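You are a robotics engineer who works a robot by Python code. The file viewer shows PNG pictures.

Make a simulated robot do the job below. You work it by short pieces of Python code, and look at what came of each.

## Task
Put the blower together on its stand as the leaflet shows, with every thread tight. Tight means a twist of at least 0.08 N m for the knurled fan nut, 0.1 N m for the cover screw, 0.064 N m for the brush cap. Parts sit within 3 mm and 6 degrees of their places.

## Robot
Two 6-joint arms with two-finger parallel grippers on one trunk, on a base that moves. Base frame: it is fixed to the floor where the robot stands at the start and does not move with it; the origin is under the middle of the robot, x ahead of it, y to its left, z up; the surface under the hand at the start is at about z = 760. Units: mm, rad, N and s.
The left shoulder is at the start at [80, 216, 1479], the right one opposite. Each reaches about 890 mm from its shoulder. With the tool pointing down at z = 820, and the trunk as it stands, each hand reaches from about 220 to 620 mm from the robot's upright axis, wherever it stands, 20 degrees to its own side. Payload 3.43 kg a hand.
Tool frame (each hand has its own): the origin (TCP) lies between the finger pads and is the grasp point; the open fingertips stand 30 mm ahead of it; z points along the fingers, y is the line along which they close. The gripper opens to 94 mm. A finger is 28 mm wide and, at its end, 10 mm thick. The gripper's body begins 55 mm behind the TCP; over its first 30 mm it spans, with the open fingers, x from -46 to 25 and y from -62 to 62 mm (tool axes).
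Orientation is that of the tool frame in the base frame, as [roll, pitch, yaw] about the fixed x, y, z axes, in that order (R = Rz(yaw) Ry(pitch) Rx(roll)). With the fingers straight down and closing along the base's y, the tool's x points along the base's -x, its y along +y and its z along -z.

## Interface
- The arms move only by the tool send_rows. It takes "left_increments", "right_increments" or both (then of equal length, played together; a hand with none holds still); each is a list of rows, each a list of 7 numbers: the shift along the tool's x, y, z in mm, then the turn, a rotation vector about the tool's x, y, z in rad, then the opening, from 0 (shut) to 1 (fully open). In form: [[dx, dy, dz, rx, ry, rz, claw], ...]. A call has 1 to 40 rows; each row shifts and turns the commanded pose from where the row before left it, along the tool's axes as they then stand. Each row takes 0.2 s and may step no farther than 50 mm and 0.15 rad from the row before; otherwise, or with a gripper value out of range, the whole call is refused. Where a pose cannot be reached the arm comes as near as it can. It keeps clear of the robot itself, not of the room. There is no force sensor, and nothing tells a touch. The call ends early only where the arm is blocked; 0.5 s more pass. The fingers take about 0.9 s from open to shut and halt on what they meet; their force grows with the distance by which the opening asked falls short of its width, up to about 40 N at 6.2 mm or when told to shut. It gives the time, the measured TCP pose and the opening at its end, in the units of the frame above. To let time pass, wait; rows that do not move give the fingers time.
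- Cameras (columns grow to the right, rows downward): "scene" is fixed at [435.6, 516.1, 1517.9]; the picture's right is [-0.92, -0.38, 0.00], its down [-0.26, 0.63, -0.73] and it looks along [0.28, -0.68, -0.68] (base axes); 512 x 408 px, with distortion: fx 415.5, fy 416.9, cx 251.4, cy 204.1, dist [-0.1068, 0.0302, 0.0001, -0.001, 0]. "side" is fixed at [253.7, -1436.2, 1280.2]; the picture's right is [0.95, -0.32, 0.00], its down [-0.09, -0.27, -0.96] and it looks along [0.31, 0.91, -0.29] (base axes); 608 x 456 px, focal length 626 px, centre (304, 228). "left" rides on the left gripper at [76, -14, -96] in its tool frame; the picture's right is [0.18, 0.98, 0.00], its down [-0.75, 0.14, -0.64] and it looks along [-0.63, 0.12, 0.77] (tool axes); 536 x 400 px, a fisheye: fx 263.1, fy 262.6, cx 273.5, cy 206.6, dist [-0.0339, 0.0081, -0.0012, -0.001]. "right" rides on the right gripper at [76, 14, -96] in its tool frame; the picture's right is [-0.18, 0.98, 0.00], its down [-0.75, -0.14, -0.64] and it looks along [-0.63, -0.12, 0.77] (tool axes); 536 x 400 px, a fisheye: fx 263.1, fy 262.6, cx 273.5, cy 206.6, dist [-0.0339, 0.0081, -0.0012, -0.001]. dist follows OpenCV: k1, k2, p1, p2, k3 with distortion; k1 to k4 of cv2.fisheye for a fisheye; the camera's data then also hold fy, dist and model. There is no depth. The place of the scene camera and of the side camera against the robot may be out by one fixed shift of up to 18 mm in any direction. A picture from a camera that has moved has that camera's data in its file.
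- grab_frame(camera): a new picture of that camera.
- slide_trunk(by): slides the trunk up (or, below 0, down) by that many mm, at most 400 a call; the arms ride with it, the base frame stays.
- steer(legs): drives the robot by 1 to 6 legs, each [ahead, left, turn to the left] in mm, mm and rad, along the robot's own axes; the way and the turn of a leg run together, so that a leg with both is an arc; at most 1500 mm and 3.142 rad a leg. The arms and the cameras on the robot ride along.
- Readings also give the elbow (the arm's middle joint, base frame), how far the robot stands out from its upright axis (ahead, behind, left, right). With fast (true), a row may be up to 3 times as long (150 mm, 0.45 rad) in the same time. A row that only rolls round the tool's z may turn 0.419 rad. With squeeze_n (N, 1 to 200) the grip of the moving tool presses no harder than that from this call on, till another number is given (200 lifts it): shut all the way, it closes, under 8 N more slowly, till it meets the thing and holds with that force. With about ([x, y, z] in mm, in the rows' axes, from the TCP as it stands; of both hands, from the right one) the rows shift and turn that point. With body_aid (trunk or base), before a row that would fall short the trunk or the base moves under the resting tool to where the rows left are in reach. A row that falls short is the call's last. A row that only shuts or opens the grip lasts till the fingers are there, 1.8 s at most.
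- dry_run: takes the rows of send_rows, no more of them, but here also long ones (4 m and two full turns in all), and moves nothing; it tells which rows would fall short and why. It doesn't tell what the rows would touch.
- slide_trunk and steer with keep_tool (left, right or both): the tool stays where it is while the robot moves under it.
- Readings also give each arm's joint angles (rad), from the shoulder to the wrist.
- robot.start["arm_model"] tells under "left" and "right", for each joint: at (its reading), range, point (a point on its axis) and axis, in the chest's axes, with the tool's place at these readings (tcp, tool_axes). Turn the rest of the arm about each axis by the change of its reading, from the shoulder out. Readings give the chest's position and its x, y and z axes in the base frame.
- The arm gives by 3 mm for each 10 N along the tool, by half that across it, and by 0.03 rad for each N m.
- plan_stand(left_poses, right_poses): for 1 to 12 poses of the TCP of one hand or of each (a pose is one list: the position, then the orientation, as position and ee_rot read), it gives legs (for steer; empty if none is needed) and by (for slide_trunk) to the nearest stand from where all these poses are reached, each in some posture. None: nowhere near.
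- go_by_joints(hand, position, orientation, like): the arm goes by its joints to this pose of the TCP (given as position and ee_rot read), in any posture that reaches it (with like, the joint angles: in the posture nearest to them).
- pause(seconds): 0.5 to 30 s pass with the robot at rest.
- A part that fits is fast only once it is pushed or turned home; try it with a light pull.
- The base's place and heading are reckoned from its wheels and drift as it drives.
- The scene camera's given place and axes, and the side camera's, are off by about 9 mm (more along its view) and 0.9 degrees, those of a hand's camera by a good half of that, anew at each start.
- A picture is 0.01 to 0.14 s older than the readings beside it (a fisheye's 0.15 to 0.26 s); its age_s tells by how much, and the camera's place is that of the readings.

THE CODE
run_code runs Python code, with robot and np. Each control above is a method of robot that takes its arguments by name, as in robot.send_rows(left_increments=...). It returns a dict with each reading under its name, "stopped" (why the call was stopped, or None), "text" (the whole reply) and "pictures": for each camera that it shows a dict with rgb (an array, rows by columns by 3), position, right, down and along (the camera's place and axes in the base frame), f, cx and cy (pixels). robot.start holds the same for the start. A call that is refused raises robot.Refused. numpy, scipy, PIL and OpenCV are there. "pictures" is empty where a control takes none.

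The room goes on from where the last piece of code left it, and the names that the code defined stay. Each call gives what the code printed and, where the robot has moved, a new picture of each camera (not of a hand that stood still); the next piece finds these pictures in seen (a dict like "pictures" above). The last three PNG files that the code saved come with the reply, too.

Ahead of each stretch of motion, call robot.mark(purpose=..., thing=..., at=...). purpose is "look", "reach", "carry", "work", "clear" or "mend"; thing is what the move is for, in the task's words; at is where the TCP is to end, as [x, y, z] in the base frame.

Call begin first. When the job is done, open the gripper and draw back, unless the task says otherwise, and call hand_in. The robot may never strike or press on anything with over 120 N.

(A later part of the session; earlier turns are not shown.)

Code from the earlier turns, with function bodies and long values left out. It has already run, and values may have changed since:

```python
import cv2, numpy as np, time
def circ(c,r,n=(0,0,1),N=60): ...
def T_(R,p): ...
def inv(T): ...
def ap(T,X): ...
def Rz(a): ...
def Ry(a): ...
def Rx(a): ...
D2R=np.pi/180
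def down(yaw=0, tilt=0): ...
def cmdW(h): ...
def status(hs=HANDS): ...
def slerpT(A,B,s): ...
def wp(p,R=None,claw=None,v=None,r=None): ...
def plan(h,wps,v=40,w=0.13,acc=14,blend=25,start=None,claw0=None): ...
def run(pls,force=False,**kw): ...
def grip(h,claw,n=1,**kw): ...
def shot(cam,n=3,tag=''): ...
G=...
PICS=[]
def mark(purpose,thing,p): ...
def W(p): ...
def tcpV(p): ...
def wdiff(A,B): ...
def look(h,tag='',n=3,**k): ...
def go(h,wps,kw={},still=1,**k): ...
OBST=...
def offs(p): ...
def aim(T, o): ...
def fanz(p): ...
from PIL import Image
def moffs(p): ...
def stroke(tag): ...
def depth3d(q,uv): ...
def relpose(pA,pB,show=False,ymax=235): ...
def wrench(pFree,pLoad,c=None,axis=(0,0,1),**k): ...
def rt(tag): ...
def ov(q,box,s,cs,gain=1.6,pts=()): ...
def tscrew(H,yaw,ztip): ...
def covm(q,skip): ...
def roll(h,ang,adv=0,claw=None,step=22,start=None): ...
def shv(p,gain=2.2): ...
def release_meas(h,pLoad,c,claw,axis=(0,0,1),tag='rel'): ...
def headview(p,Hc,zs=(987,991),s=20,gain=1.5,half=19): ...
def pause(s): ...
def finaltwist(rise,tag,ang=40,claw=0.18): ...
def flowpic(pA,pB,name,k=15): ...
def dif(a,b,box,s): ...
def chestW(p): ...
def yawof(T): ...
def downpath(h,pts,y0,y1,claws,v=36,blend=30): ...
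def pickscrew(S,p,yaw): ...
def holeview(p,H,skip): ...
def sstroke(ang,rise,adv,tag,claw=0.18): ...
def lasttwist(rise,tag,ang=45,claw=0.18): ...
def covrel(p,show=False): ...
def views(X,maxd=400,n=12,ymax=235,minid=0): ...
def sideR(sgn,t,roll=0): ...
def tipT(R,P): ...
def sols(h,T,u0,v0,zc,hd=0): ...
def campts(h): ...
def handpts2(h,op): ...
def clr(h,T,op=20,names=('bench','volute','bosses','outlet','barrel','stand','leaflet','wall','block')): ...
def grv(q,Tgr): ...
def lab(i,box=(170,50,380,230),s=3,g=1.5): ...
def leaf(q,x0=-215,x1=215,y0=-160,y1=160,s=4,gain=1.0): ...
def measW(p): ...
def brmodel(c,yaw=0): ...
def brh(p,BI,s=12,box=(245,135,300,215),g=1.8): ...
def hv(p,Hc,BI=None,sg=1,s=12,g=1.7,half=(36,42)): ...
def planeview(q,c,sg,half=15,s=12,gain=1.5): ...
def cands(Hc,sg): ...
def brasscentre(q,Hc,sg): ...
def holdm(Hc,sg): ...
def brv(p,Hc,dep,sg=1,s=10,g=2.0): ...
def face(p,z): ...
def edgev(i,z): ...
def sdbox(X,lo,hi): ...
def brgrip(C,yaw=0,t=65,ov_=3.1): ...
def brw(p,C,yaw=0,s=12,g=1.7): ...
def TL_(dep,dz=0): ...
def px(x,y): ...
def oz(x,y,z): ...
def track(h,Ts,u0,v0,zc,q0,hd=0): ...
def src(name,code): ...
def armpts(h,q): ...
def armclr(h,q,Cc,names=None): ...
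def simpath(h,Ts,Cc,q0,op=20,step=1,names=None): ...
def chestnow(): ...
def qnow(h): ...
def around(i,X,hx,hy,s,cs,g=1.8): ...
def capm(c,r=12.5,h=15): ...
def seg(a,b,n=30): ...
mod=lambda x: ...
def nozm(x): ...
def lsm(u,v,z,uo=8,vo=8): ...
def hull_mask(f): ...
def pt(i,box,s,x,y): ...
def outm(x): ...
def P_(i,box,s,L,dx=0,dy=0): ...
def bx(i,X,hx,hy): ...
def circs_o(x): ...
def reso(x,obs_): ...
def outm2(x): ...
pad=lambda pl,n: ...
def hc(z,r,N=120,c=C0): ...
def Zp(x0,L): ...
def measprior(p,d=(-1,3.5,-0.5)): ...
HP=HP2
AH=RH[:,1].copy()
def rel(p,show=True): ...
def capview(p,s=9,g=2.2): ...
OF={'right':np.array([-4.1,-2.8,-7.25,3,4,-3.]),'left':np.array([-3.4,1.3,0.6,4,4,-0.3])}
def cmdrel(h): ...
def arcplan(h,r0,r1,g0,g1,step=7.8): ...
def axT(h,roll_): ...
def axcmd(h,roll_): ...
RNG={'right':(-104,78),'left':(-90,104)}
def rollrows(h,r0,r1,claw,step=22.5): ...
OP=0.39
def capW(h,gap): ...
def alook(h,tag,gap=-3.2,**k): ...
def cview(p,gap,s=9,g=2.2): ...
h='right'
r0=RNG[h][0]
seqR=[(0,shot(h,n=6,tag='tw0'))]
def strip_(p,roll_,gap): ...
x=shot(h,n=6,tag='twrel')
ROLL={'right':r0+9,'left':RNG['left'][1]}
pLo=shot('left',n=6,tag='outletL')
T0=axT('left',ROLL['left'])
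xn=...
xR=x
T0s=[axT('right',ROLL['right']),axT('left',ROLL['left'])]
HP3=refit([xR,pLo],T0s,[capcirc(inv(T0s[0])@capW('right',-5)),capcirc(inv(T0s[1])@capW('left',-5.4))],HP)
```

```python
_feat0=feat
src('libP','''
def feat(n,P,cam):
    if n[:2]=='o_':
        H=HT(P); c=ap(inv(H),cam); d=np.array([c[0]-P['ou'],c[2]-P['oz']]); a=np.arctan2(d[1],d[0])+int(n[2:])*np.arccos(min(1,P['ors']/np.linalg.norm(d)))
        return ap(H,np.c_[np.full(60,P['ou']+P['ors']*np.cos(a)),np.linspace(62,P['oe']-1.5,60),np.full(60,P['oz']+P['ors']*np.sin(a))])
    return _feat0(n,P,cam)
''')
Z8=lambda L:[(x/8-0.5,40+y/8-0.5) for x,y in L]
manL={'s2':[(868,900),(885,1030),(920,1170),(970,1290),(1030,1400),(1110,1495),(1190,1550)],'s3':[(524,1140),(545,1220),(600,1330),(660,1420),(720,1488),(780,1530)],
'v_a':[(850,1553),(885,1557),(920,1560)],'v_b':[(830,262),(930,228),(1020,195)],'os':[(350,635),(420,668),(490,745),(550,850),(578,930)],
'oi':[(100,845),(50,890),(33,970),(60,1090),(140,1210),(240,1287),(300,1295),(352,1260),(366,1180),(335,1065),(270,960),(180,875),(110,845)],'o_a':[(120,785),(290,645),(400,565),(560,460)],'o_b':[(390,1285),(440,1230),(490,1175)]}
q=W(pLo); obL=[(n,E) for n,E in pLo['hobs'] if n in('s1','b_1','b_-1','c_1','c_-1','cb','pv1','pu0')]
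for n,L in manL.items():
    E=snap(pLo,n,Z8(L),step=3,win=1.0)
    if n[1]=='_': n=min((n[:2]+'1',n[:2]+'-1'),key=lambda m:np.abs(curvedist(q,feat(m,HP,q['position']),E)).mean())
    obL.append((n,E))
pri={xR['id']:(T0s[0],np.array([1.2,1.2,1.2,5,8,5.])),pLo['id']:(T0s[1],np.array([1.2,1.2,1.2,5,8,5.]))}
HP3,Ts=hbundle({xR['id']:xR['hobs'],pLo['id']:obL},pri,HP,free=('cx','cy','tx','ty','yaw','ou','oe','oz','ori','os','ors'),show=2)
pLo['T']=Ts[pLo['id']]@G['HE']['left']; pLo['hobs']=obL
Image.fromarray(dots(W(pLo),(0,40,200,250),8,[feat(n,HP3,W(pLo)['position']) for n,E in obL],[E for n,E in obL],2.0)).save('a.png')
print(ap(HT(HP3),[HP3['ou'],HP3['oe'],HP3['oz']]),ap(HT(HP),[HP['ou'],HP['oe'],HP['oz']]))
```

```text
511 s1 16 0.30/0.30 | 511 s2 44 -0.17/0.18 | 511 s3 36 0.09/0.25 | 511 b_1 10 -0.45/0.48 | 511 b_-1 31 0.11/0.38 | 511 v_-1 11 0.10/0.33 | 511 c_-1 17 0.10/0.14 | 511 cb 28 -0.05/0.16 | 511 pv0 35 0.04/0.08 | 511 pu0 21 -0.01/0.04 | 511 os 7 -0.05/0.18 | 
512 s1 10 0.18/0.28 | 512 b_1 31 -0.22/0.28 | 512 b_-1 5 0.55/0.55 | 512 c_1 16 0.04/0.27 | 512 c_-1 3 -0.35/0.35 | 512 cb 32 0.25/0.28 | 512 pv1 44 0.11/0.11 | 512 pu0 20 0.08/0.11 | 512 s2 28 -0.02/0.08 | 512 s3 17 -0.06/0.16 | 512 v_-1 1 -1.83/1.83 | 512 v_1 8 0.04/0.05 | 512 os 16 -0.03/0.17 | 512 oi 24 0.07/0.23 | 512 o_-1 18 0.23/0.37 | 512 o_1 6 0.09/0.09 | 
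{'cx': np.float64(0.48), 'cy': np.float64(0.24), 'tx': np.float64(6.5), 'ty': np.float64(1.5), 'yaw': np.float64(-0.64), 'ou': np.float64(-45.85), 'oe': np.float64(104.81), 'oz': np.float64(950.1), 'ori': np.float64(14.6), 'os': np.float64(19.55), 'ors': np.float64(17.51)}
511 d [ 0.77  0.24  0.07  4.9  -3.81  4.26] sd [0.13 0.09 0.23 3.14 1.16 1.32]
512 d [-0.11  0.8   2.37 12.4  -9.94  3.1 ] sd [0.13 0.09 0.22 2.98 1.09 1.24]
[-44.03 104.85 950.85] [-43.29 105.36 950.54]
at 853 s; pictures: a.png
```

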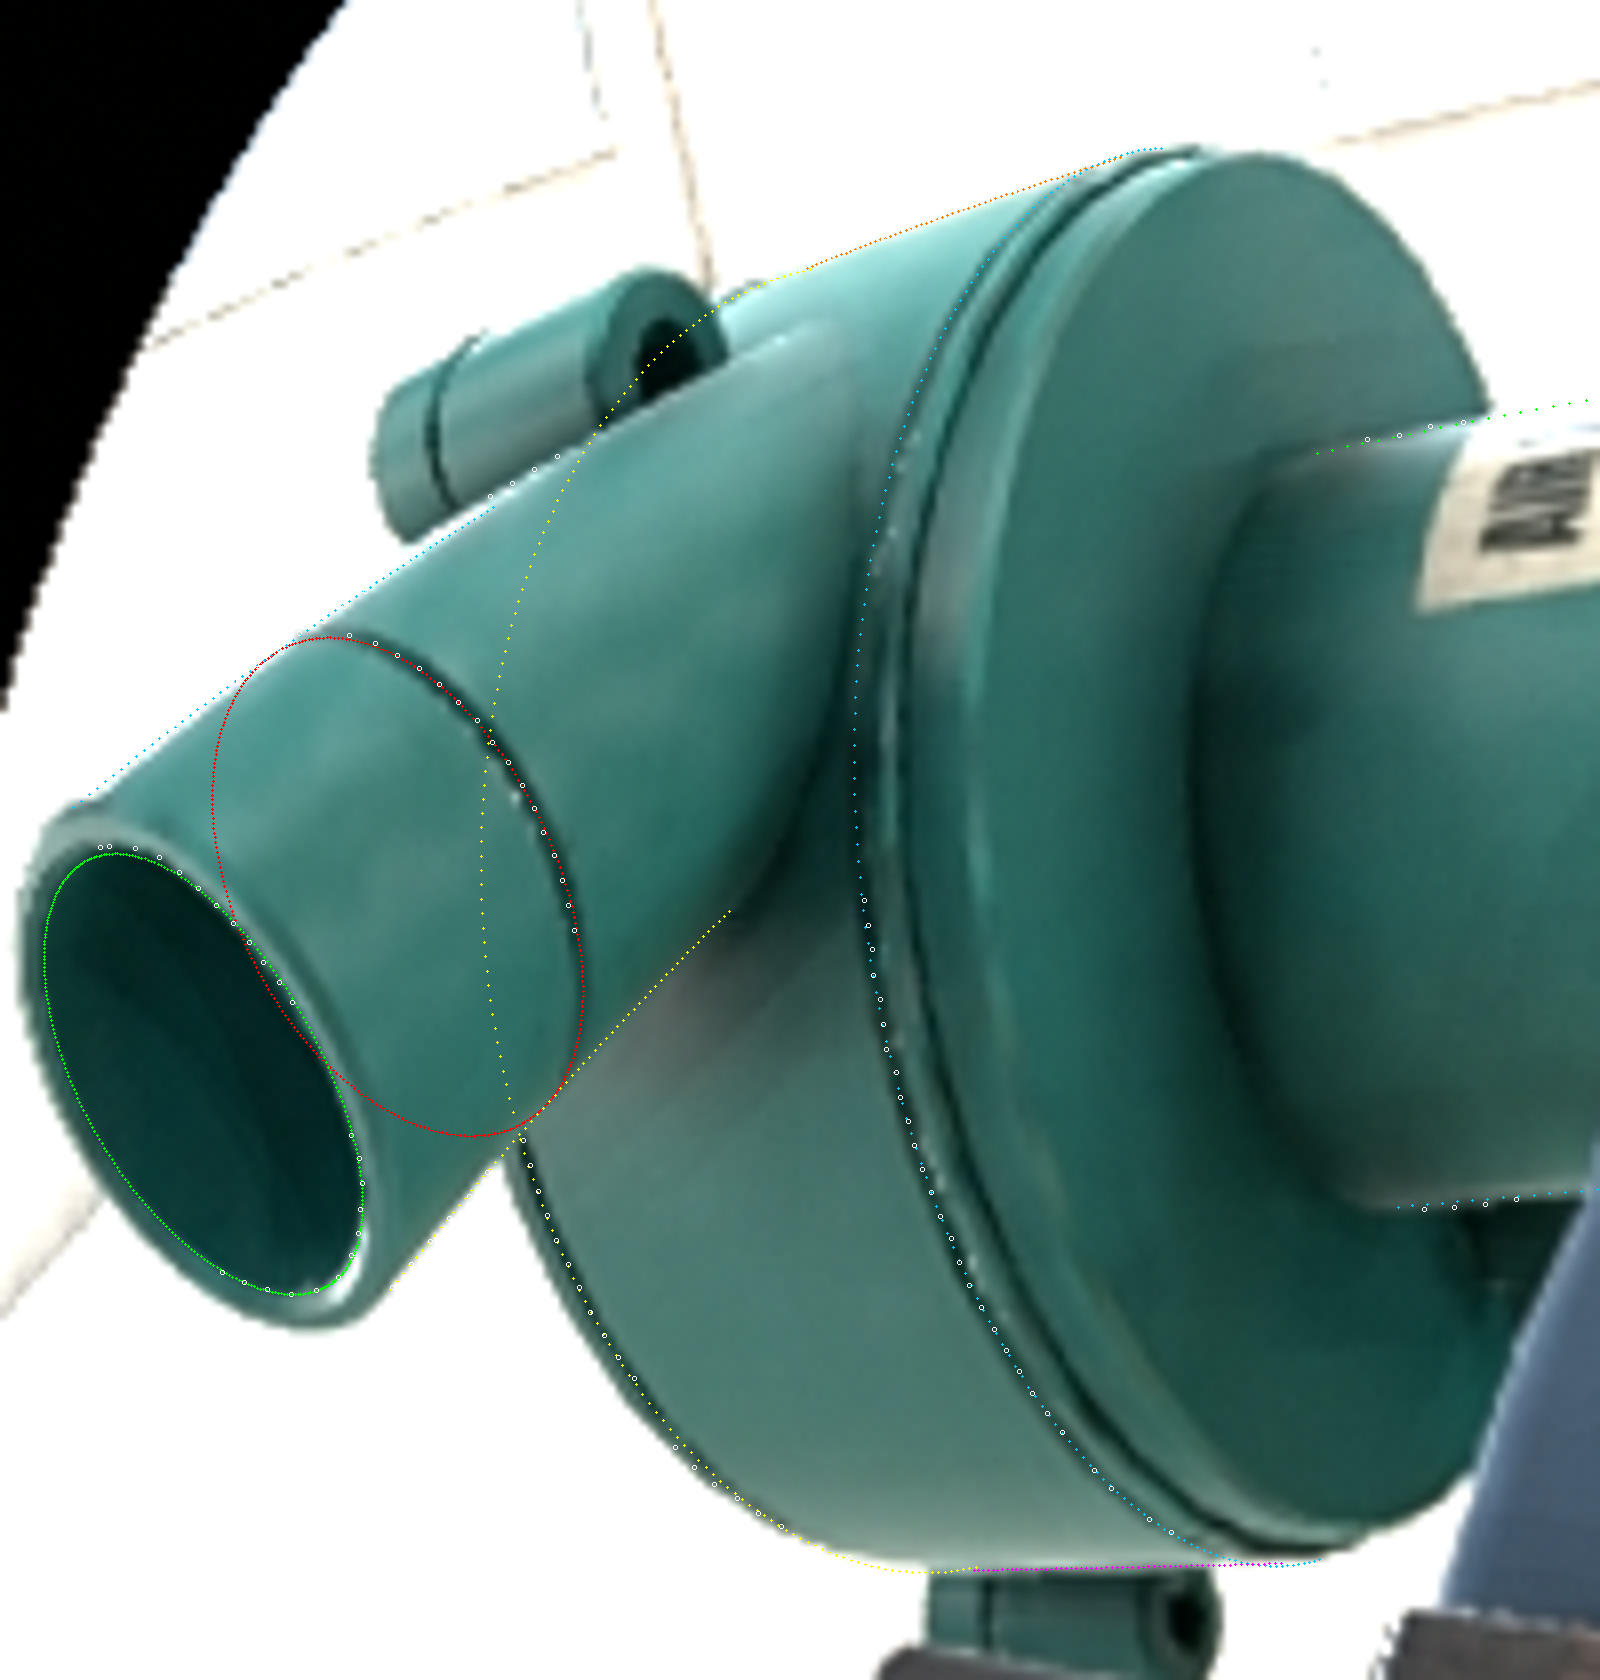

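```python
HP=HP3; Hh_=HT(HP); OE=ap(Hh_,[HP['ou'],HP['oe'],HP['oz']]); OA=Rz(-0.9*D2R)@Rx(0.003)@np.array([0,1,0.])
NZ=np.array([318.3,67.7,760.1])
OBST['nozzle']=lambda X: sdcyl(X,NZ,(0,0,1),lambda t:np.interp(t,[0,22,160],[21.3,21.3,9.7]),0,160.5)
OBST['caps']=lambda X: sdcyl(X,(0.5,0.3,841.6),AH,14,-55,55)
Cc=chestnow(); u0,v0,zc=Cc[:3,3]; print(u0,v0,zc)
NN=[n for n in OBST if n!='nozzle']
for tau in (25,32):
  for psi in (20,30,40):
    for zg in (100,110):
        Tp=nzpick(tau,psi,zg); a,b=tst('left',Tp,u0,v0,zc)
        print(tau,psi,zg,clr('left',Tp,50,NN),clr('left',Tp,50,['nozzle']),a[:16],b,[tst('left',nzfinal(Tp,rho,d,OE,OA),u0,v0,zc,[0.3,0,0,1.5,0.9,-1.6,-1.5])[0][4:13] for rho,d in ((65,-20),(65,19),(100,19))])
def pinchT(back=0,yaw=20,z=949.5):
    R=Rz(-yaw*D2R)@sideR(1,90,-90); return T_(R,np.array([-33,-36,z])-R[:,2]*(30+back))
for yaw in (15,20,25,30): print(yaw,[(clr('right',pinchT(b,yaw),70),tst('right',pinchT(b,yaw),u0,v0,zc,qnow('right'))) for b in (0,35)])
```

```text
-415.3305560035388 20.799233355105645 1337.4525869868764
25 20 100 {'leaflet': 2.1} {'nozzle': 2.1} e 0 m 0.70 j3 q  {'volute': 48, 'bosses': 42, 'leaflet': 33, 'nozzle': 46} ['m 0.07 j5', 'm 0.18 j5', 'm 0.21 j5']
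25 20 110 {'leaflet': 2.1} {'nozzle': 9.8} e 0 m 0.74 j3 q  {'volute': 49, 'bosses': 45, 'leaflet': 33, 'nozzle': 55} ['m 0.04 j5', 'm 0.15 j5', 'm 0.18 j5']
25 30 100 {'leaflet': 7.2} {'nozzle': 2.1} e 0 m 0.56 j3 q  {'volute': 58, 'bosses': 47, 'leaflet': 42, 'nozzle': 46} ['m 0.07 j5', 'm 0.18 j5', 'm 0.21 j5']
25 30 110 {'leaflet': 7.2} {'nozzle': 9.8} e 0 m 0.62 j3 q  {'volute': 56, 'bosses': 47, 'leaflet': 43, 'nozzle': 52} ['m 0.04 j5', 'm 0.15 j5', 'm 0.18 j5']
25 40 100 {'leaflet': 13.8} {'nozzle': 2.1} e 0 m 0.18 j3 q  {'leaflet': 50, 'nozzle': 44} ['m 0.07 j5', 'm 0.18 j5', 'm 0.21 j5']
25 40 110 {'leaflet': 13.8} {'nozzle': 9.8} e 0 m 0.39 j3 q  {'leaflet': 50, 'nozzle': 52} ['m 0.04 j5', 'm 0.15 j5', 'm 0.18 j5']
32 20 100 {'leaflet': 4.8} {'nozzle': 4.7} e 0 m 0.81 j3 q  {'volute': 24, 'bosses': 16, 'outlet': 35, 'leaflet': 40, 'nozzle': 49} ['m 0.15 j5', 'm 0.27 j5', 'm 0.31 j5']
32 20 110 {'leaflet': 4.8} {'nozzle': 9.7} e 0 m 0.83 j5 q  {'volute': 28, 'bosses': 23, 'outlet': 39, 'leaflet': 40, 'nozzle': 57} ['m 0.13 j5', 'm 0.24 j5', 'm 0.28 j5']
32 30 100 {'leaflet': 11.2} {'nozzle': 4.7} e 0 m 0.67 j3 q  {'volute': 35, 'bosses': 24, 'outlet': 56, 'leaflet': 51, 'nozzle': 49} ['m 0.15 j5', 'm 0.27 j5', 'm 0.31 j5']
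32 30 110 {'leaflet': 11.2} {'nozzle': 9.7} e 0 m 0.72 j3 q  {'volute': 36, 'bosses': 28, 'outlet': 56, 'leaflet': 50, 'nozzle': 56} ['m 0.13 j5', 'm 0.24 j5', 'm 0.28 j5']
32 40 100 {'leaflet': 14.6} {'nozzle': 4.7} e 0 m 0.41 j3 q  {'volute': 56, 'bosses': 41, 'nozzle': 49} ['m 0.15 j5', 'm 0.27 j5', 'm 0.31 j5']
32 40 110 {'leaflet': 14.6} {'nozzle': 9.7} e 0 m 0.50 j3 q  {'volute': 55, 'bosses': 41, 'nozzle': 55} ['m 0.13 j5', 'm 0.24 j5', 'm 0.28 j5']
15 [({'volute': 6.5, 'bosses': 14.5, 'barrel': 9.0}, ('e 0 m 0.42 j5 q [0.28, -0.29, 0.0, 1.88, 1.57, -1.58, 0.02]', {})), ({'volute': 12.8, 'bosses': 17.4}, ('e 0 m 0.28 j5 q [0.41, -0.28, 0.0, 1.87, 1.57, -1.72, 0.02]', {}))]
20 [({'volute': 6.5, 'bosses': 16.9, 'barrel': 10.2}, ('e 0 m 0.51 j5 q [0.27, -0.34, 0.0, 1.92, 1.57, -1.49, 0.01]', {})), ({'volute': 14.1, 'bosses': 20.7}, ('e 0 m 0.36 j5 q [0.42, -0.34, 0.0, 1.92, 1.57, -1.65, 0.01]', {}))]
25 [({'volute': 6.5, 'bosses': 19.5, 'barrel': 11.4}, ('e 0 m 0.60 j3 q [0.26, -0.4, 0.0, 1.96, 1.57, -1.4, -0.01]', {})), ({'volute': 15.3, 'bosses': 23.9}, ('e 0 m 0.44 j5 q [0.43, -0.41, 0.0, 1.97, 1.57, -1.56, -0.01]', {}))]
30 [({'volute': 6.5, 'bosses': 21.4, 'barrel': 12.6}, ('e 0 m 0.57 j3 q [0.24, -0.45, 0.0, 2.0, 1.58, -1.28, -0.03]', {})), ({'volute': 16.2}, ('e 0 m 0.54 j5 q [0.42, -0.47, 0.0, 2.01, 1.57, -1.47, -0.04]', {}))]
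at 853 s; pictures: none, as the robot has not moved
```

```python
TNP=nzpick(32,33,108); fw_=np.array([np.cos(33*D2R),np.sin(33*D2R),0])
TNpre=T_(TNP[:3,:3],TNP[:3,3]-fw_*48+[0,0,12]); print(TNP[:3,3],TNpre[:3,3])
Tc=cmdW('left')
wL=[wp(Tc[:3,3]+AH*38,Tc[:3,:3],0.45,v=22),wp([50,185,880],Ry(-12*D2R)@Rx(-42*D2R)@down(-5),0.5),wp([125,165,945],Ry(-22*D2R)@down(5),0.55),wp([190,70,945],Rz(22*D2R)@Ry(-28*D2R)@down(0),0.55),wp(TNpre[:3,3],TNpre[:3,:3],0.55),wp(TNP[:3,3],TNP[:3,:3])]
plL=plan('left',wL,v=35); q=simpath('left',[a for a,b in plL],Cc,qnow('left'),52,1)
Tr=cmdW('right'); TPp=pinchT(35,22)
wR=[wp(Tr[:3,3]-AH*42,Tr[:3,:3],0.5,v=22),wp(TPp[:3,3]+[5,-18,-20],Rz(8*D2R)@TPp[:3,:3],0.75),wp(TPp[:3,3],TPp[:3,:3],0.75)]
plR=plan('right',wR,v=30); q=simpath('right',[a for a,b in plR],Cc,qnow('right'),70,1)
```

```text
[311.19  63.08 881.67] [270.93  36.94 893.67]
0 [  6.  83. 841.] e 0.0 m 0.28 j5 dq 0.00 [ 0.15  0.06  0.    1.17  1.52 -1.73 -0.58] {'bench': 14.2, 'barrel': 16.3, 'stand': 9.1, 'caps': 10.8} {'bench': 30}
1 [  6. 102. 841.] e 0.0 m 0.23 j5 dq 0.05 [ 0.2   0.07  0.    1.16  1.5  -1.78 -0.59] {'bench': 14.7, 'caps': 20.2} {'bench': 31}
2 [  9. 117. 843.] e 0.0 m 0.21 j5 dq 0.05 [ 0.24  0.07  0.    1.21  1.45 -1.8  -0.56] {'bench': 19.0} {'bench': 41}
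3 [ 15. 128. 849.] e 0.0 m 0.23 j5 dq 0.13 [ 0.27  0.05  0.    1.34  1.36 -1.78 -0.49] {} {}
4 [ 22. 139. 855.] e 0.0 m 0.24 j5 dq 0.12 [ 0.28  0.03  0.    1.46  1.26 -1.77 -0.42] {} {}
5 [ 28. 150. 861.] e 0.0 m 0.25 j5 dq 0.11 [ 0.28  0.02  0.    1.56  1.15 -1.76 -0.36] {} {}
6 [ 35. 161. 867.] e 0.0 m 0.25 j5 dq 0.11 [ 0.28  0.02  0.    1.65  1.04 -1.76 -0.3 ] {} {}
7 [ 42. 172. 873.] e 0.0 m 0.24 j5 dq 0.11 [ 0.26  0.02  0.    1.73  0.93 -1.77 -0.26] {} {}
8 [ 49. 181. 879.] e 0.0 m 0.23 j5 dq 0.12 [ 0.24  0.03  0.    1.81  0.81 -1.77 -0.21] {} {}
9 [ 60. 182. 888.] e 0.0 m 0.25 j5 dq 0.12 [ 0.19  0.04  0.    1.88  0.69 -1.76 -0.14] {} {}
10 [ 72. 179. 899.] e 0.0 m 0.27 j5 dq 0.13 [ 0.12  0.05  0.    1.93  0.55 -1.74 -0.05] {} {}
11 [ 85. 176. 911.] e 0.0 m 0.27 j5 dq 0.14 [ 0.05  0.07  0.    1.97  0.41 -1.73  0.04] {} {}
12 [ 98. 172. 922.] e 0.0 m 0.27 j5 dq 0.15 [-0.03  0.1   0.    1.99  0.26 -1.74  0.12] {} {}
13 [111. 169. 933.] e 0.0 m 0.25 j5 dq 0.16 [-0.1   0.14  0.    1.99  0.11 -1.76  0.18] {} {}
14 [124. 162. 942.] e 0.0 m 0.24 j5 dq 0.15 [-0.18  0.19  0.    1.97 -0.04 -1.77  0.25] {} {}
15 [142. 140. 945.] e 0.0 m 0.26 j5 dq 0.12 [-0.26  0.24  0.    1.89 -0.15 -1.75  0.37] {} {'outlet': 51}
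16 [162. 111. 945.] e 0.0 m 0.29 j5 dq 0.14 [-0.34  0.3   0.    1.79 -0.24 -1.71  0.51] {'volute': 16.4, 'bosses': 11.3} {'volute': 57, 'bosses': 53, 'outlet': 32}
17 [182.  83. 945.] e 0.0 m 0.33 j5 dq 0.14 [-0.41  0.38  0.    1.67 -0.32 -1.68  0.66] {'volute': 10.0, 'bosses': -4.0, 'leaflet': 22.2} {'volute': 39, 'bosses': 34, 'outlet': 17}
18 [206.  64. 935.] e 0.0 m 0.39 j5 dq 0.16 [-0.44  0.45  0.    1.51 -0.38 -1.62  0.78] {'volute': 9.6, 'leaflet': 19.4} {'volute': 25, 'bosses': 19, 'outlet': 11}
19 [233.  52. 918.] e 0.0 m 0.48 j5 dq 0.20 [-0.45  0.53  0.    1.32 -0.42 -1.52  0.89] {} {'volute': 14, 'bosses': 14, 'outlet': 12, 'leaflet': 60}
20 [261.  42. 900.] e 0.0 m 0.59 j5 dq 0.23 [-0.46  0.63  0.    1.08 -0.46 -1.42  1.01] {} {'volute': 14, 'bosses': 13, 'outlet': 24}
21 [288.  48. 889.] e 0.0 m 0.70 j5 dq 0.21 [-0.44  0.73  0.    0.87 -0.48 -1.31  1.07] {'nozzle': 13.5} {'volute': 26, 'bosses': 21, 'outlet': 42}
22 [305.  59. 884.] e 0.0 m 0.71 j3 dq 0.13 [-0.41  0.78  0.    0.74 -0.49 -1.24  1.08] {'leaflet': 17.2, 'nozzle': 11.1} {'volute': 36, 'bosses': 27, 'outlet': 57, 'leaflet': 59}
23 [311.  63. 882.] e 0.0 m 0.66 j3 dq 0.05 [-0.4   0.81  0.    0.69 -0.49 -1.21  1.08] {'leaflet': 13.1, 'nozzle': 10.5} {'volute': 41, 'bosses': 31, 'leaflet': 55, 'nozzle': 55}
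0 [  3. -80. 849.] e 0.0 m 0.20 j5 dq 0.00 [ 0.26  0.05  0.    1.23  1.49 -1.8  -0.4 ] {'volute': 23.8, 'barrel': 14.4, 'stand': 6.0, 'block': 11.4, 'caps': 14.2} {'bench': 40, 'block': 28}
1 [  3. -97. 849.] e 0.0 m 0.16 j5 dq 0.05 [ 0.31  0.06  0.    1.21  1.48 -1.85 -0.4 ] {'stand': 22.8, 'block': 11.5, 'caps': 18.6} {'bench': 40, 'block': 29}
2 [  -1. -111.  854.] e 0.0 m 0.13 j5 dq 0.04 [ 0.35  0.05  0.    1.24  1.48 -1.88 -0.38] {'block': 17.6} {'bench': 44, 'block': 36}
3 [ -12. -115.  870.] e 0.0 m 0.14 j5 dq 0.13 [ 0.38 -0.02  0.    1.37  1.5  -1.87 -0.29] {'volute': 18.9} {'block': 60}
4 [ -27. -115.  893.] e 0.0 m 0.17 j5 dq 0.17 [ 0.41 -0.11  0.    1.54  1.53 -1.84 -0.19] {'volute': 19.9, 'bosses': 11.4} {}
5 [ -42. -115.  915.] e 0.0 m 0.19 j5 dq 0.15 [ 0.44 -0.2   0.    1.69  1.55 -1.81 -0.09] {'volute': 23.1, 'bosses': 15.5} {}
6 [ -53. -109.  935.] e 0.0 m 0.26 j5 dq 0.14 [ 0.46 -0.28  0.    1.83  1.57 -1.75 -0.03] {'volute': 22.1, 'bosses': 21.6} {}
7 [ -56. -100.  946.] e 0.0 m 0.36 j5 dq 0.10 [ 0.44 -0.35  0.    1.91  1.57 -1.65 -0.01] {'volute': 15.9, 'bosses': 21.6} {}
8 [-57. -96. 950.] e 0.0 m 0.39 j5 dq 0.04 [ 0.42 -0.37  0.    1.94  1.57 -1.61  0.  ] {'volute': 14.6, 'bosses': 22.0} {}
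at 853 s; pictures: none, as the robot has not moved
```

```python
TNpre=T_(TNP[:3,:3],TNP[:3,3]-fw_*34+[0,0,28])
wL=[wp(Tc[:3,3]+AH*38,Tc[:3,:3],0.45,v=22),wp([50,185,885],Ry(-12*D2R)@Rx(-42*D2R)@down(-5),0.5),wp([135,165,965],Ry(-24*D2R)@down(3),0.55),wp([225,75,975],Rz(20*D2R)@Ry(-27*D2R)@down(0),0.55),wp(TNpre[:3,3],TNpre[:3,:3],0.55),wp(TNP[:3,3],TNP[:3,:3])]
plL=plan('left',wL,v=35); q=simpath('left',[a for a,b in plL][10:],Cc,plL and [0.12,0.05,0,1.93,0.55,-1.74,-0.05],52,1)
```

```text
0 [ 75. 179. 909.] e 0.0 m 0.25 j5 dq 0.00 [ 0.12  0.06  0.    1.95  0.56 -1.75 -0.05] {} {}
1 [ 90. 176. 922.] e 0.0 m 0.26 j5 dq 0.14 [ 0.05  0.09  0.    1.99  0.42 -1.75  0.03] {} {}
2 [104. 172. 936.] e 0.0 m 0.25 j5 dq 0.15 [-0.02  0.12  0.    2.01  0.27 -1.76  0.1 ] {} {}
3 [118. 169. 949.] e 0.0 m 0.23 j5 dq 0.16 [-0.1   0.17  0.    2.01  0.11 -1.78  0.15] {} {}
4 [134. 163. 962.] e 0.0 m 0.22 j5 dq 0.15 [-0.17  0.22  0.    1.98 -0.04 -1.79  0.21] {} {}
5 [155. 145. 967.] e 0.0 m 0.23 j5 dq 0.10 [-0.24  0.28  0.    1.9  -0.14 -1.78  0.3 ] {} {'outlet': 53}
6 [180. 120. 970.] e 0.0 m 0.26 j5 dq 0.12 [-0.3   0.36  0.    1.79 -0.2  -1.75  0.42] {} {'outlet': 36}
7 [204.  96. 973.] e 0.0 m 0.29 j5 dq 0.13 [-0.35  0.44  0.    1.66 -0.26 -1.72  0.54] {'leaflet': 15.1} {'volute': 49, 'bosses': 49, 'outlet': 29}
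8 [228.  75. 968.] e 0.0 m 0.34 j5 dq 0.15 [-0.39  0.52  0.    1.51 -0.32 -1.67  0.66] {'leaflet': 9.2} {'volute': 38, 'bosses': 41, 'outlet': 30}
9 [250.  62. 947.] e 0.0 m 0.44 j5 dq 0.18 [-0.41  0.58  0.    1.33 -0.38 -1.56  0.8 ] {'leaflet': 21.0} {'volute': 29, 'bosses': 35, 'outlet': 30, 'leaflet': 51}
10 [271.  51. 922.] e 0.0 m 0.56 j5 dq 0.22 [-0.43  0.65  0.    1.11 -0.44 -1.45  0.95] {'leaflet': 23.9, 'nozzle': 16.4} {'volute': 26, 'bosses': 27, 'outlet': 36}
11 [292.  51. 900.] e 0.0 m 0.68 j5 dq 0.22 [-0.43  0.73  0.    0.89 -0.48 -1.33  1.05] {'nozzle': 13.0} {'volute': 31, 'bosses': 27, 'outlet': 48}
12 [306.  60. 887.] e 0.0 m 0.72 j3 dq 0.14 [-0.4   0.79  0.    0.75 -0.48 -1.24  1.07] {'leaflet': 16.3, 'nozzle': 11.2} {'volute': 37, 'bosses': 29, 'outlet': 58, 'leaflet': 58}
13 [311.  63. 882.] e 0.0 m 0.66 j3 dq 0.06 [-0.4   0.81  0.    0.69 -0.49 -1.21  1.08] {'leaflet': 13.1, 'nozzle': 10.5} {'volute': 41, 'bosses': 31, 'leaflet': 55, 'nozzle': 55}
at 853 s; pictures: none, as the robot has not moved
```

```python
oL=np.array([-2.5,-0.5,1.2,9,1,-12.]); oR=OF['right'].copy(); oR[4]=-3
Tg=aim(TNpre,oL); TPp=aim(pinchT(35,22),oR)
wL=[wp(Tc[:3,3]+AH*38,Tc[:3,:3],0.45,v=22),wp([50,185,885],Ry(-12*D2R)@Rx(-42*D2R)@down(-5),0.5),wp([135,162,965],Ry(-24*D2R)@down(3),0.55),wp([222,67,976],Rz(21*D2R)@Ry(-27*D2R)@down(0),0.55),wp(Tg[:3,3],Tg[:3,:3],0.55,v=25)]
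plL=plan('left',wL,v=35); print([clr('left',a,52,lim=16) for a,b in plL[14:]])
wR=[wp(Tr[:3,3]-AH*42,Tr[:3,:3],0.45,v=22),wp(TPp[:3,3]+[3,-20,-20],Rz(8*D2R)@TPp[:3,:3],0.72),wp(TPp[:3,3],TPp[:3,:3],0.72)]
plR=plan('right',wR,v=30)
mark('reach','nozzle',TNP[:3,3])
both({'left':plL,'right':plR},4,squeeze_n=200)
pL=look('left','nzpre'); print(offs(pL)); pR=look('right','pinchpre'); print(offs(pR)); status()
def nzc(T,N=72): return [ap(T,circ([0,0,z],r,N=N)) for z,r in ((0,21.3),(22,21.3),(160,9.7))]
Image.fromarray(ov(W(pL),(190,0,360,260),6,nzc(T_(np.eye(3),NZ)),gain=2)).save('a.png')
```

```text
[{}, {}, {}, {}, {'leaflet': 10.8}, {}, {}, {}, {}, {}]
pic 513 left n 27 rms 0.18 sd [0.3  0.35 0.35] tcp [281.3   42.73 910.7 ] vis-meas [-1.4  3.   0.4  0.6  0.7 -0.5] vis-cmd [ -3.9  -2.3   2.2  11.4  -0.3 -16.3]
[ -3.87  -2.34   2.23  11.37  -0.27 -16.27]
pic 514 right n 173 rms 0.11 sd [0.31 0.22 0.21] tcp [-58.73 -97.36 950.34] vis-meas [-1.6  1.8  0.1  0.6  0.5 -3.8] vis-cmd [-5.5 -3.9 -6.4 -0.2  0.4 -2.7]
[-5.48 -3.9  -6.41 -0.24  0.35 -2.71]
left cmd [285.17  45.06 908.47] meas-cmd [-2.44 -5.38  1.87] rot(mrad,W) [ 10.8  -0.9 -15.8] grip 51.1 q [-0.452, 0.714, 0.0, 0.965, -0.48, -1.388, 1.044]
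right cmd [-53.25 -93.47 956.75] meas-cmd [-3.88 -5.67 -6.51] rot(mrad,W) [-0.8 -0.1  1.1] grip 67.7 q [0.443, -0.365, 0.0, 1.943, 1.567, -1.634, 0.009]
t 858.7 chest [-415.2    20.76 1337.45]
at 859 s; pictures: scene, right, left, side, a.png
```

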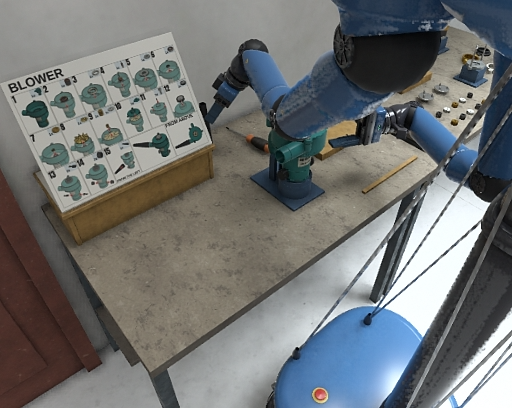

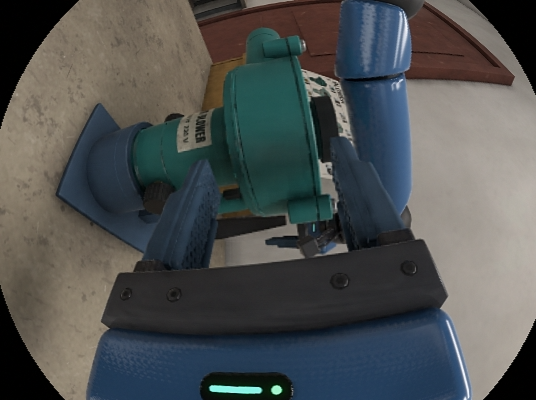

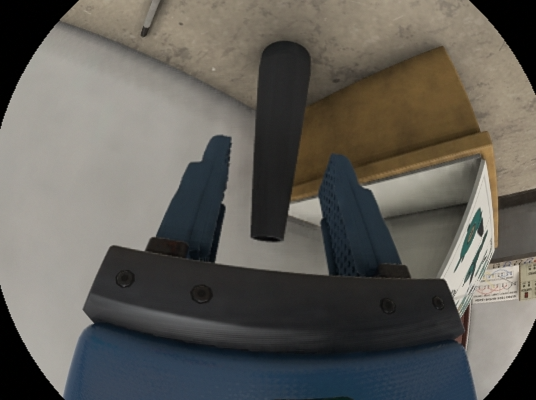

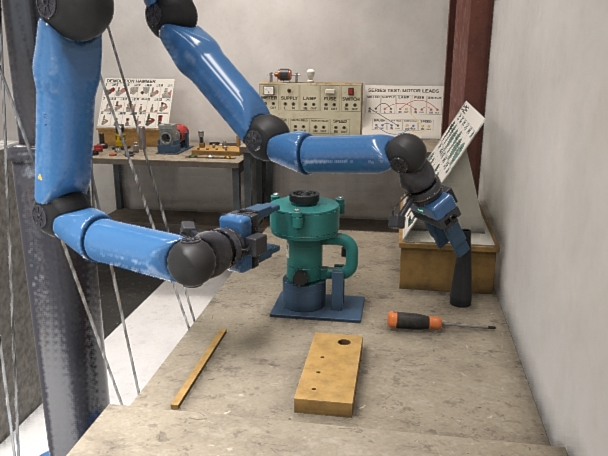

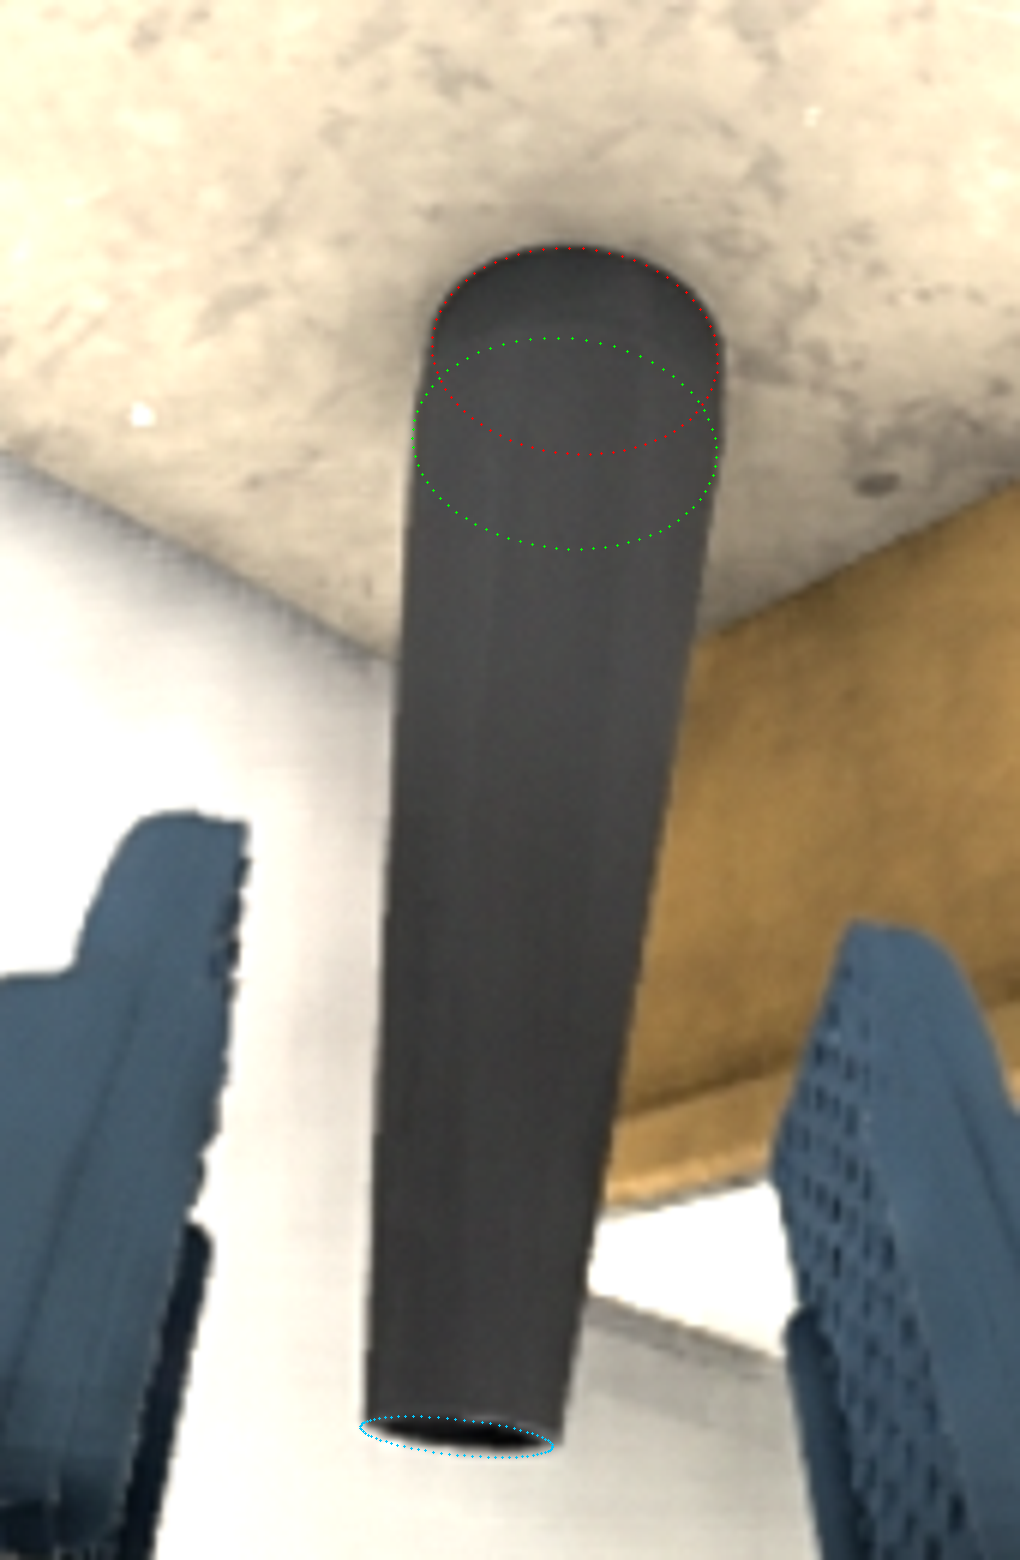

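```python
src('libQ','''
NS0=dict(R0=21.3,k=22,L=160,R1=9.7)
def nzfeat(n,T,S,cam):
    c=ap(inv(T),cam); D=np.linalg.norm(c[:2]); a0=np.arctan2(c[1],c[0])
    if n=='m': a=a0+np.linspace(-1,1,120)*np.arccos(S['R0']/D); return ap(T,np.c_[S['R0']*np.cos(a),S['R0']*np.sin(a),0*a])
    if n=='t': a=a0+(np.pi if c[2]>S['L'] else 0)+np.linspace(-1.3,1.3,80); return ap(T,np.c_[S['R1']*np.cos(a),S['R1']*np.sin(a),0*a+S['L']])
    sd=int(n[1:])
    if n[0]=='y': z=np.linspace(0,S['k'],30); r=0*z+S['R0']; rc=S['R0']
    else: z=np.linspace(S['k'],S['L'],150); sl=(S['R1']-S['R0'])/(S['L']-S['k']); r=S['R0']+sl*(z-S['k']); rc=S['R0']+sl*(c[2]-S['k'])
    a=a0+sd*np.arccos(np.clip(rc/D,-1,1)); return ap(T,np.c_[r*np.cos(a),r*np.sin(a),z])
NF=['m','t','y1','y-1','c1','c-1']
def nzdetect(q,f,T,S,win,mask):
    out=[]
    for n in NF:
        X=nzfeat(n,T,S,q['position']); uv=np.array(proj(q,X)); d=np.gradient(uv,axis=0); d/=np.linalg.norm(d,axis=1)[:,None]+1e-9
        s=np.r_[0,np.cumsum(np.linalg.norm(np.diff(uv,axis=0),axis=1))]; k=np.unique(np.searchsorted(s,np.arange(1,s[-1]-1,3.0)))
        r=np.round(uv[k]).astype(int); k=k[(r[:,0]>=0)&(r[:,0]<536)&(r[:,1]>=0)&(r[:,1]<400)]; r=np.round(uv[k]).astype(int); k=k[~mask[r[:,1],r[:,0]]]
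        if len(k)<3: continue
        E,ok=coledge(f,uv[k],np.c_[d[k,1],-d[k,0]],win,2)
        if ok.sum()>=3: out.append((n,E[ok]))
    return out
def nzfit(p,N0,S0,sig,ssig=None,wins=(3,1.5,1),piv=95,q=None,mask=None,show=True):
    """N0: nozzle in the tool frame; sig: shift (tool axes) and turn about the grip point"""
    q=q or toolcam(p); mask=handmask(p,p['r'][p['cam']+'_grip_width']) if mask is None else mask; c=ap(N0,[0,0,piv]); x=np.zeros(10); sg=np.r_[sig,ssig if ssig is not None else [1e-3]*4]
    def un(x):
        R=Rot.from_rotvec(x[3:6]*1e-3).as_matrix(); return T_(R,c+x[:3]-R@c)@N0,{k:S0[k]+x[6+j] for j,k in enumerate(S0)}
    for win in wins:
        ob=nzdetect(q,p['f32'],*un(x),win,mask)
        def res(y):
            T,S=un(y); return np.concatenate([curvedist(q,nzfeat(n,T,S,q['position']),E)/0.2*min(1,(12/len(E))**0.5) for n,E in ob]+[y/sg])
        s=least_squares(res,x,loss='soft_l1',x_scale=sg); x=s.x
    T,S=un(x)
    if show: print('nozzle dx',x.round(2),'sd',np.sqrt(np.diag(np.linalg.inv(s.jac.T@s.jac)))[:6].round(2),[(n,len(E),round(float(np.median(curvedist(q,nzfeat(n,T,S,q['position']),E))),2)) for n,E in ob],'mouth',T[:3,3].round(2))
    return T,S,ob
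def nzshow(p,T,S,ob,box=(200,0,350,250),s=6,g=2,extra=[]):
    q=toolcam(p); return dots(q,box,s,[np.vstack([nzfeat(n,T,S,q['position']) for n in NF])]+extra,[E for n,E in ob],g)
''')
N0=inv(tcpV(pL))@T_(np.eye(3),NZ)
N1,NS,ob=nzfit(pL,N0,NS0,[0.6,0.8,0.6,3,3,3],[0.5,5,1,0.5]); print(NS,(tcpV(pL)@N1)[:3,3])
Tl=tcpV(pL)@N1; print('y of nozzle in tool',ap(N1,[0,0,95]))
NZ=np.array([*ap(Tl,[0,0,95])[:2],760.1]); TNP=nzpick(32,33,108)
o=offs(pL); Tg=aim(TNP,o)
go('left',[wp(Tg[:3,3],Tg[:3,:3],0.47)],still=4,v=16)
pL=look('left','nzd'); print(offs(pL),wdiff(tcpV(pL),TNP),clr('left',tcpV(pL),44))
N0=inv(tcpV(pL))@T_(np.eye(3),NZ); N2,_,ob=nzfit(pL,N0,NS,[1,1,1,4,4,4]); print(ap(N2,[0,0,95]))
Image.fromarray(nzshow(pL,N2,NS,ob)).save('a.png')
```

```text
nozzle dx [ 0.07  0.36 -0.07  1.36 -0.03 -0.8   0.69 -4.11  0.05  0.14] sd [0.21 0.05 0.6  1.8  2.85 2.75] [('m', 21, 0.02), ('y1', 4, -0.01), ('y-1', 4, 0.05), ('c1', 51, -0.01), ('c-1', 51, -0.01)] mouth [ 42.38   1.   151.2 ]
{'R0': np.float64(21.989636526936156), 'k': np.float64(17.8857138815876), 'L': np.float64(160.04757864725767), 'R1': np.float64(9.844852690232797)} [318.11  67.83 760.13]
y of nozzle in tool [-8.15  1.27 70.75]
pic 515 left n 13 rms 0.16 sd [0.31 0.38 0.42] tcp [311.38  63.66 881.75] vis-meas [-2.3  3.2 -0.3 -0.2  0.6 -0. ] vis-cmd [ -3.4  -2.    2.3  12.5  -0.7 -12.1]
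[ -3.4   -2.01   2.31  12.49  -0.74 -12.11] [ 0.47  0.32  0.08  1.11 -0.5   4.16] {'leaflet': 13.0, 'nozzle': 6.5}
nozzle dx [ 0.17  0.26 -0.74  2.7  -1.69 -1.5  -0.    0.    0.    0.  ] sd [0.26 0.04 0.19 2.52 3.51 3.92] [('m', 26, -0.03), ('y1', 5, 0.07), ('y-1', 5, 0.01), ('c1', 54, -0.01), ('c-1', 55, -0.01)] mouth [ 57.89  -0.17 106.63]
[ 7.61  0.19 26.04]
at 861 s; pictures: scene, left, side, a.png
```

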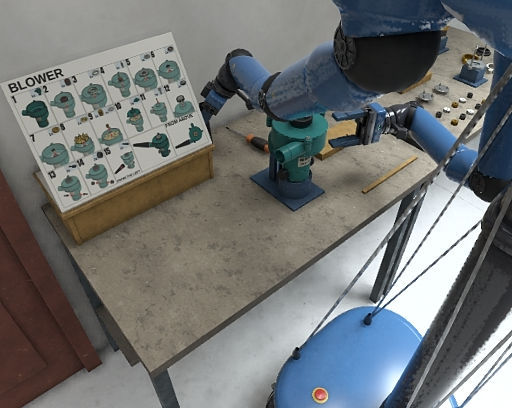

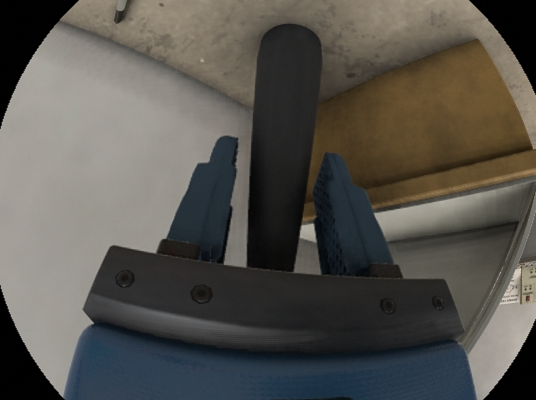

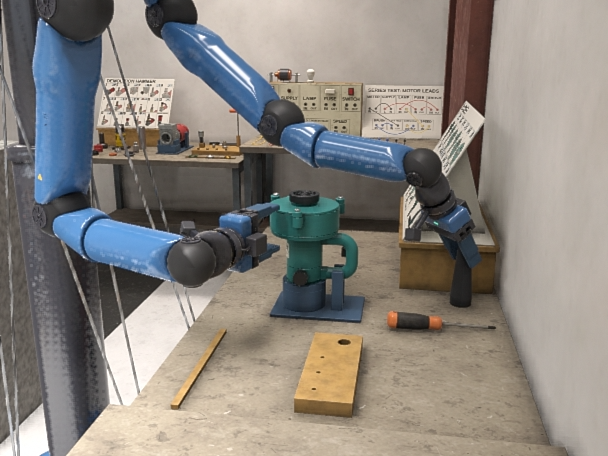

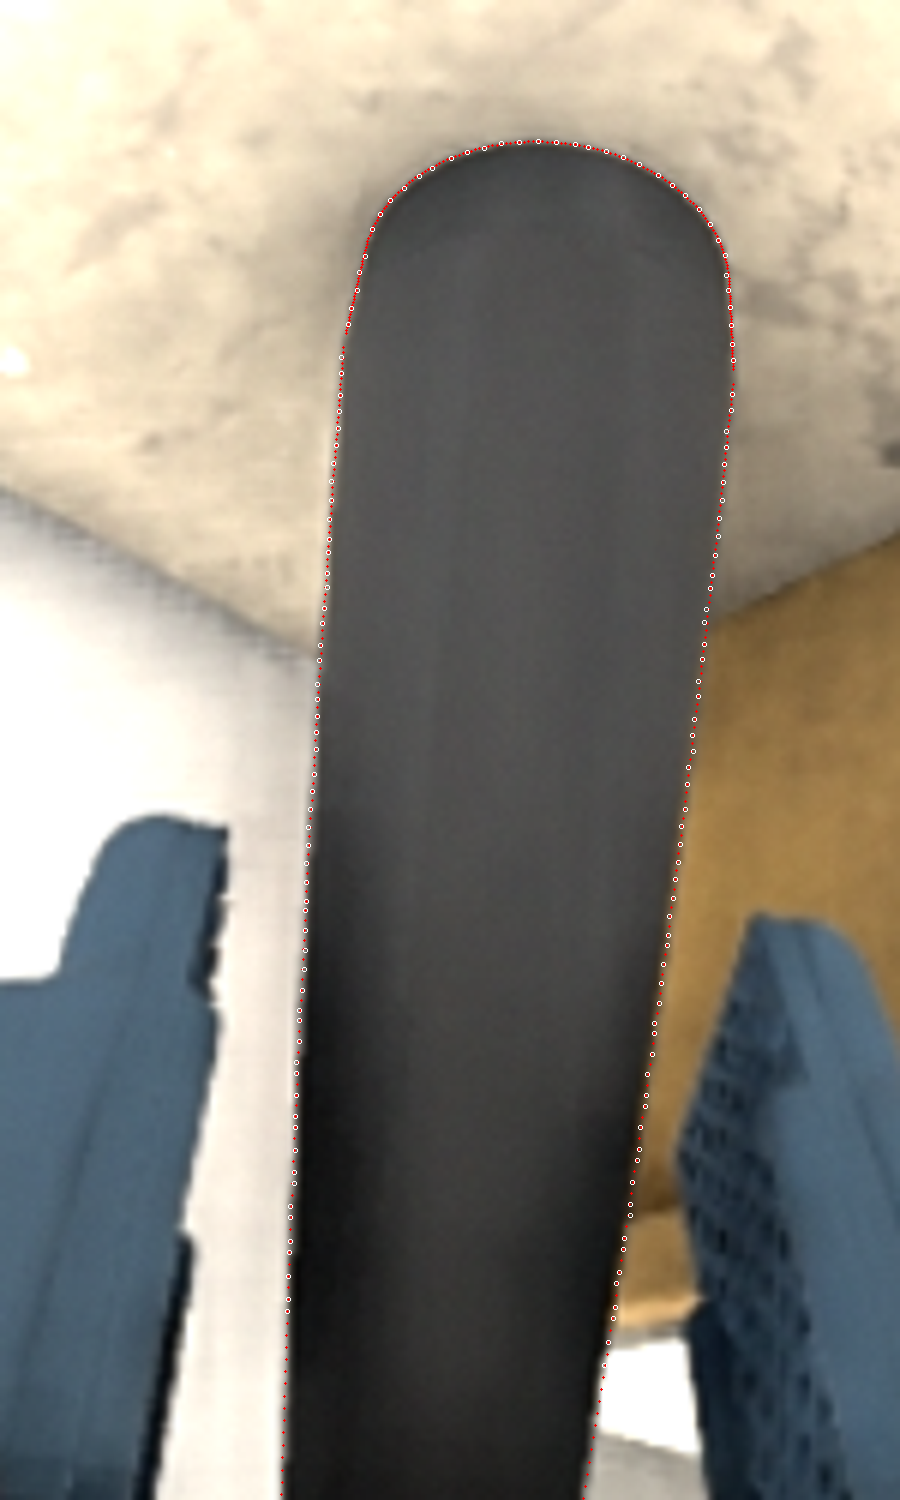

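```python
Tc=cmdW('left'); T1=Tc@T_(np.eye(3),[5,0.15,0]); print(clr('left',tcpV(pL)@T_(np.eye(3),[5,0,0]),40))
run({'left':[(slerpT(Tc,T1,0.6),0.44),(T1,0.40)]}); grip('left',0,1); grip('left',0,3)
pgN=look('left','nzg'); print(offs(pgN),G['r']['left_grip_width'])
NI,_,ob=nzfit(pgN,T_(np.eye(3),[-5,-0.15,0])@N2,NS,[1.5,1,1.5,10,15,10]); print(NI[:3,2],ap(NI,[0,0,95]),(tcpV(pgN)@NI)[:3,2:].T)
def nzT(rho,dep,O=None,A=None,N=None):
    O=OE if O is None else O; A=OA if A is None else A; N=NI if N is None else N
    w=N[:3,:3].T@np.array([0,0,-1.]); N=N@T_(Rz(np.arctan2(w[1],w[0])),[0,0,0])
    up=np.array([0,0,1.]); up=up-A*(up@A); up/=np.linalg.norm(up); bk=np.cross(up,A); x=np.cos(rho*D2R)*up+np.sin(rho*D2R)*bk
    return T_(np.c_[x,np.cross(A,x),A],O-A*dep)@inv(N)
def nzclr(T,lim=30):
    X=ap(T@NI,np.vstack([circ([0,0,z],np.interp(z,[0,18,160],[22,22,10]),N=20) for z in np.linspace(0,160,12)])); return {n:round(float(OBST[n](X).min()),1) for n in NN if OBST[n](X).min()<lim}
for rho in (50,65,100,110): print(rho,nzT(rho,0).round(2)[:3].tolist(),clr('left',nzT(rho,19),30,NN))
```

```text
{'leaflet': 15.3, 'nozzle': 4.4}
pic 516 left n 19 rms 0.14 sd [0.29 0.35 0.38] tcp [307.24  60.97 879.52] vis-meas [-1.9  3.2  0.8 -0.1  0.5 -0.4] vis-cmd [ -3.9  -2.4   2.7  14.    0.1 -11.4]
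[ -3.94  -2.43   2.71  14.     0.08 -11.43] 29.4
nozzle dx [-0.4   0.03  0.87  4.    0.91 -2.38  0.    0.   -0.   -0.  ] sd [0.55 0.09 0.28 5.75 7.73 9.03] [('m', 26, 0.01), ('y1', 5, 0.03), ('y-1', 5, -0.05), ('c1', 25, -0.04), ('c-1', 26, -0.03)] mouth [ 52.57  -0.73 107.46]
[-0.53  0.01 -0.85] [ 2.21  0.07 26.91] [[ -0.     0.     1.  ]
 [317.95  67.45 760.55]]
50 [[-0.67, -0.63, 0.39, -51.59], [-0.52, 0.02, -0.85, 223.94], [0.53, -0.77, -0.34, 959.25]] {}
65 [[-0.78, -0.41, 0.47, -53.35], [-0.52, 0.02, -0.85, 223.98], [0.34, -0.91, -0.23, 956.54]] {}
100 [[-0.84, 0.19, 0.51, -54.39], [-0.52, 0.01, -0.86, 224.02], [-0.16, -0.98, 0.09, 949.15]] {}
110 [[-0.8, 0.35, 0.48, -53.84], [-0.52, 0.01, -0.86, 224.01], [-0.31, -0.93, 0.18, 947.06]] {}
at 863 s; pictures: scene, left, side
```

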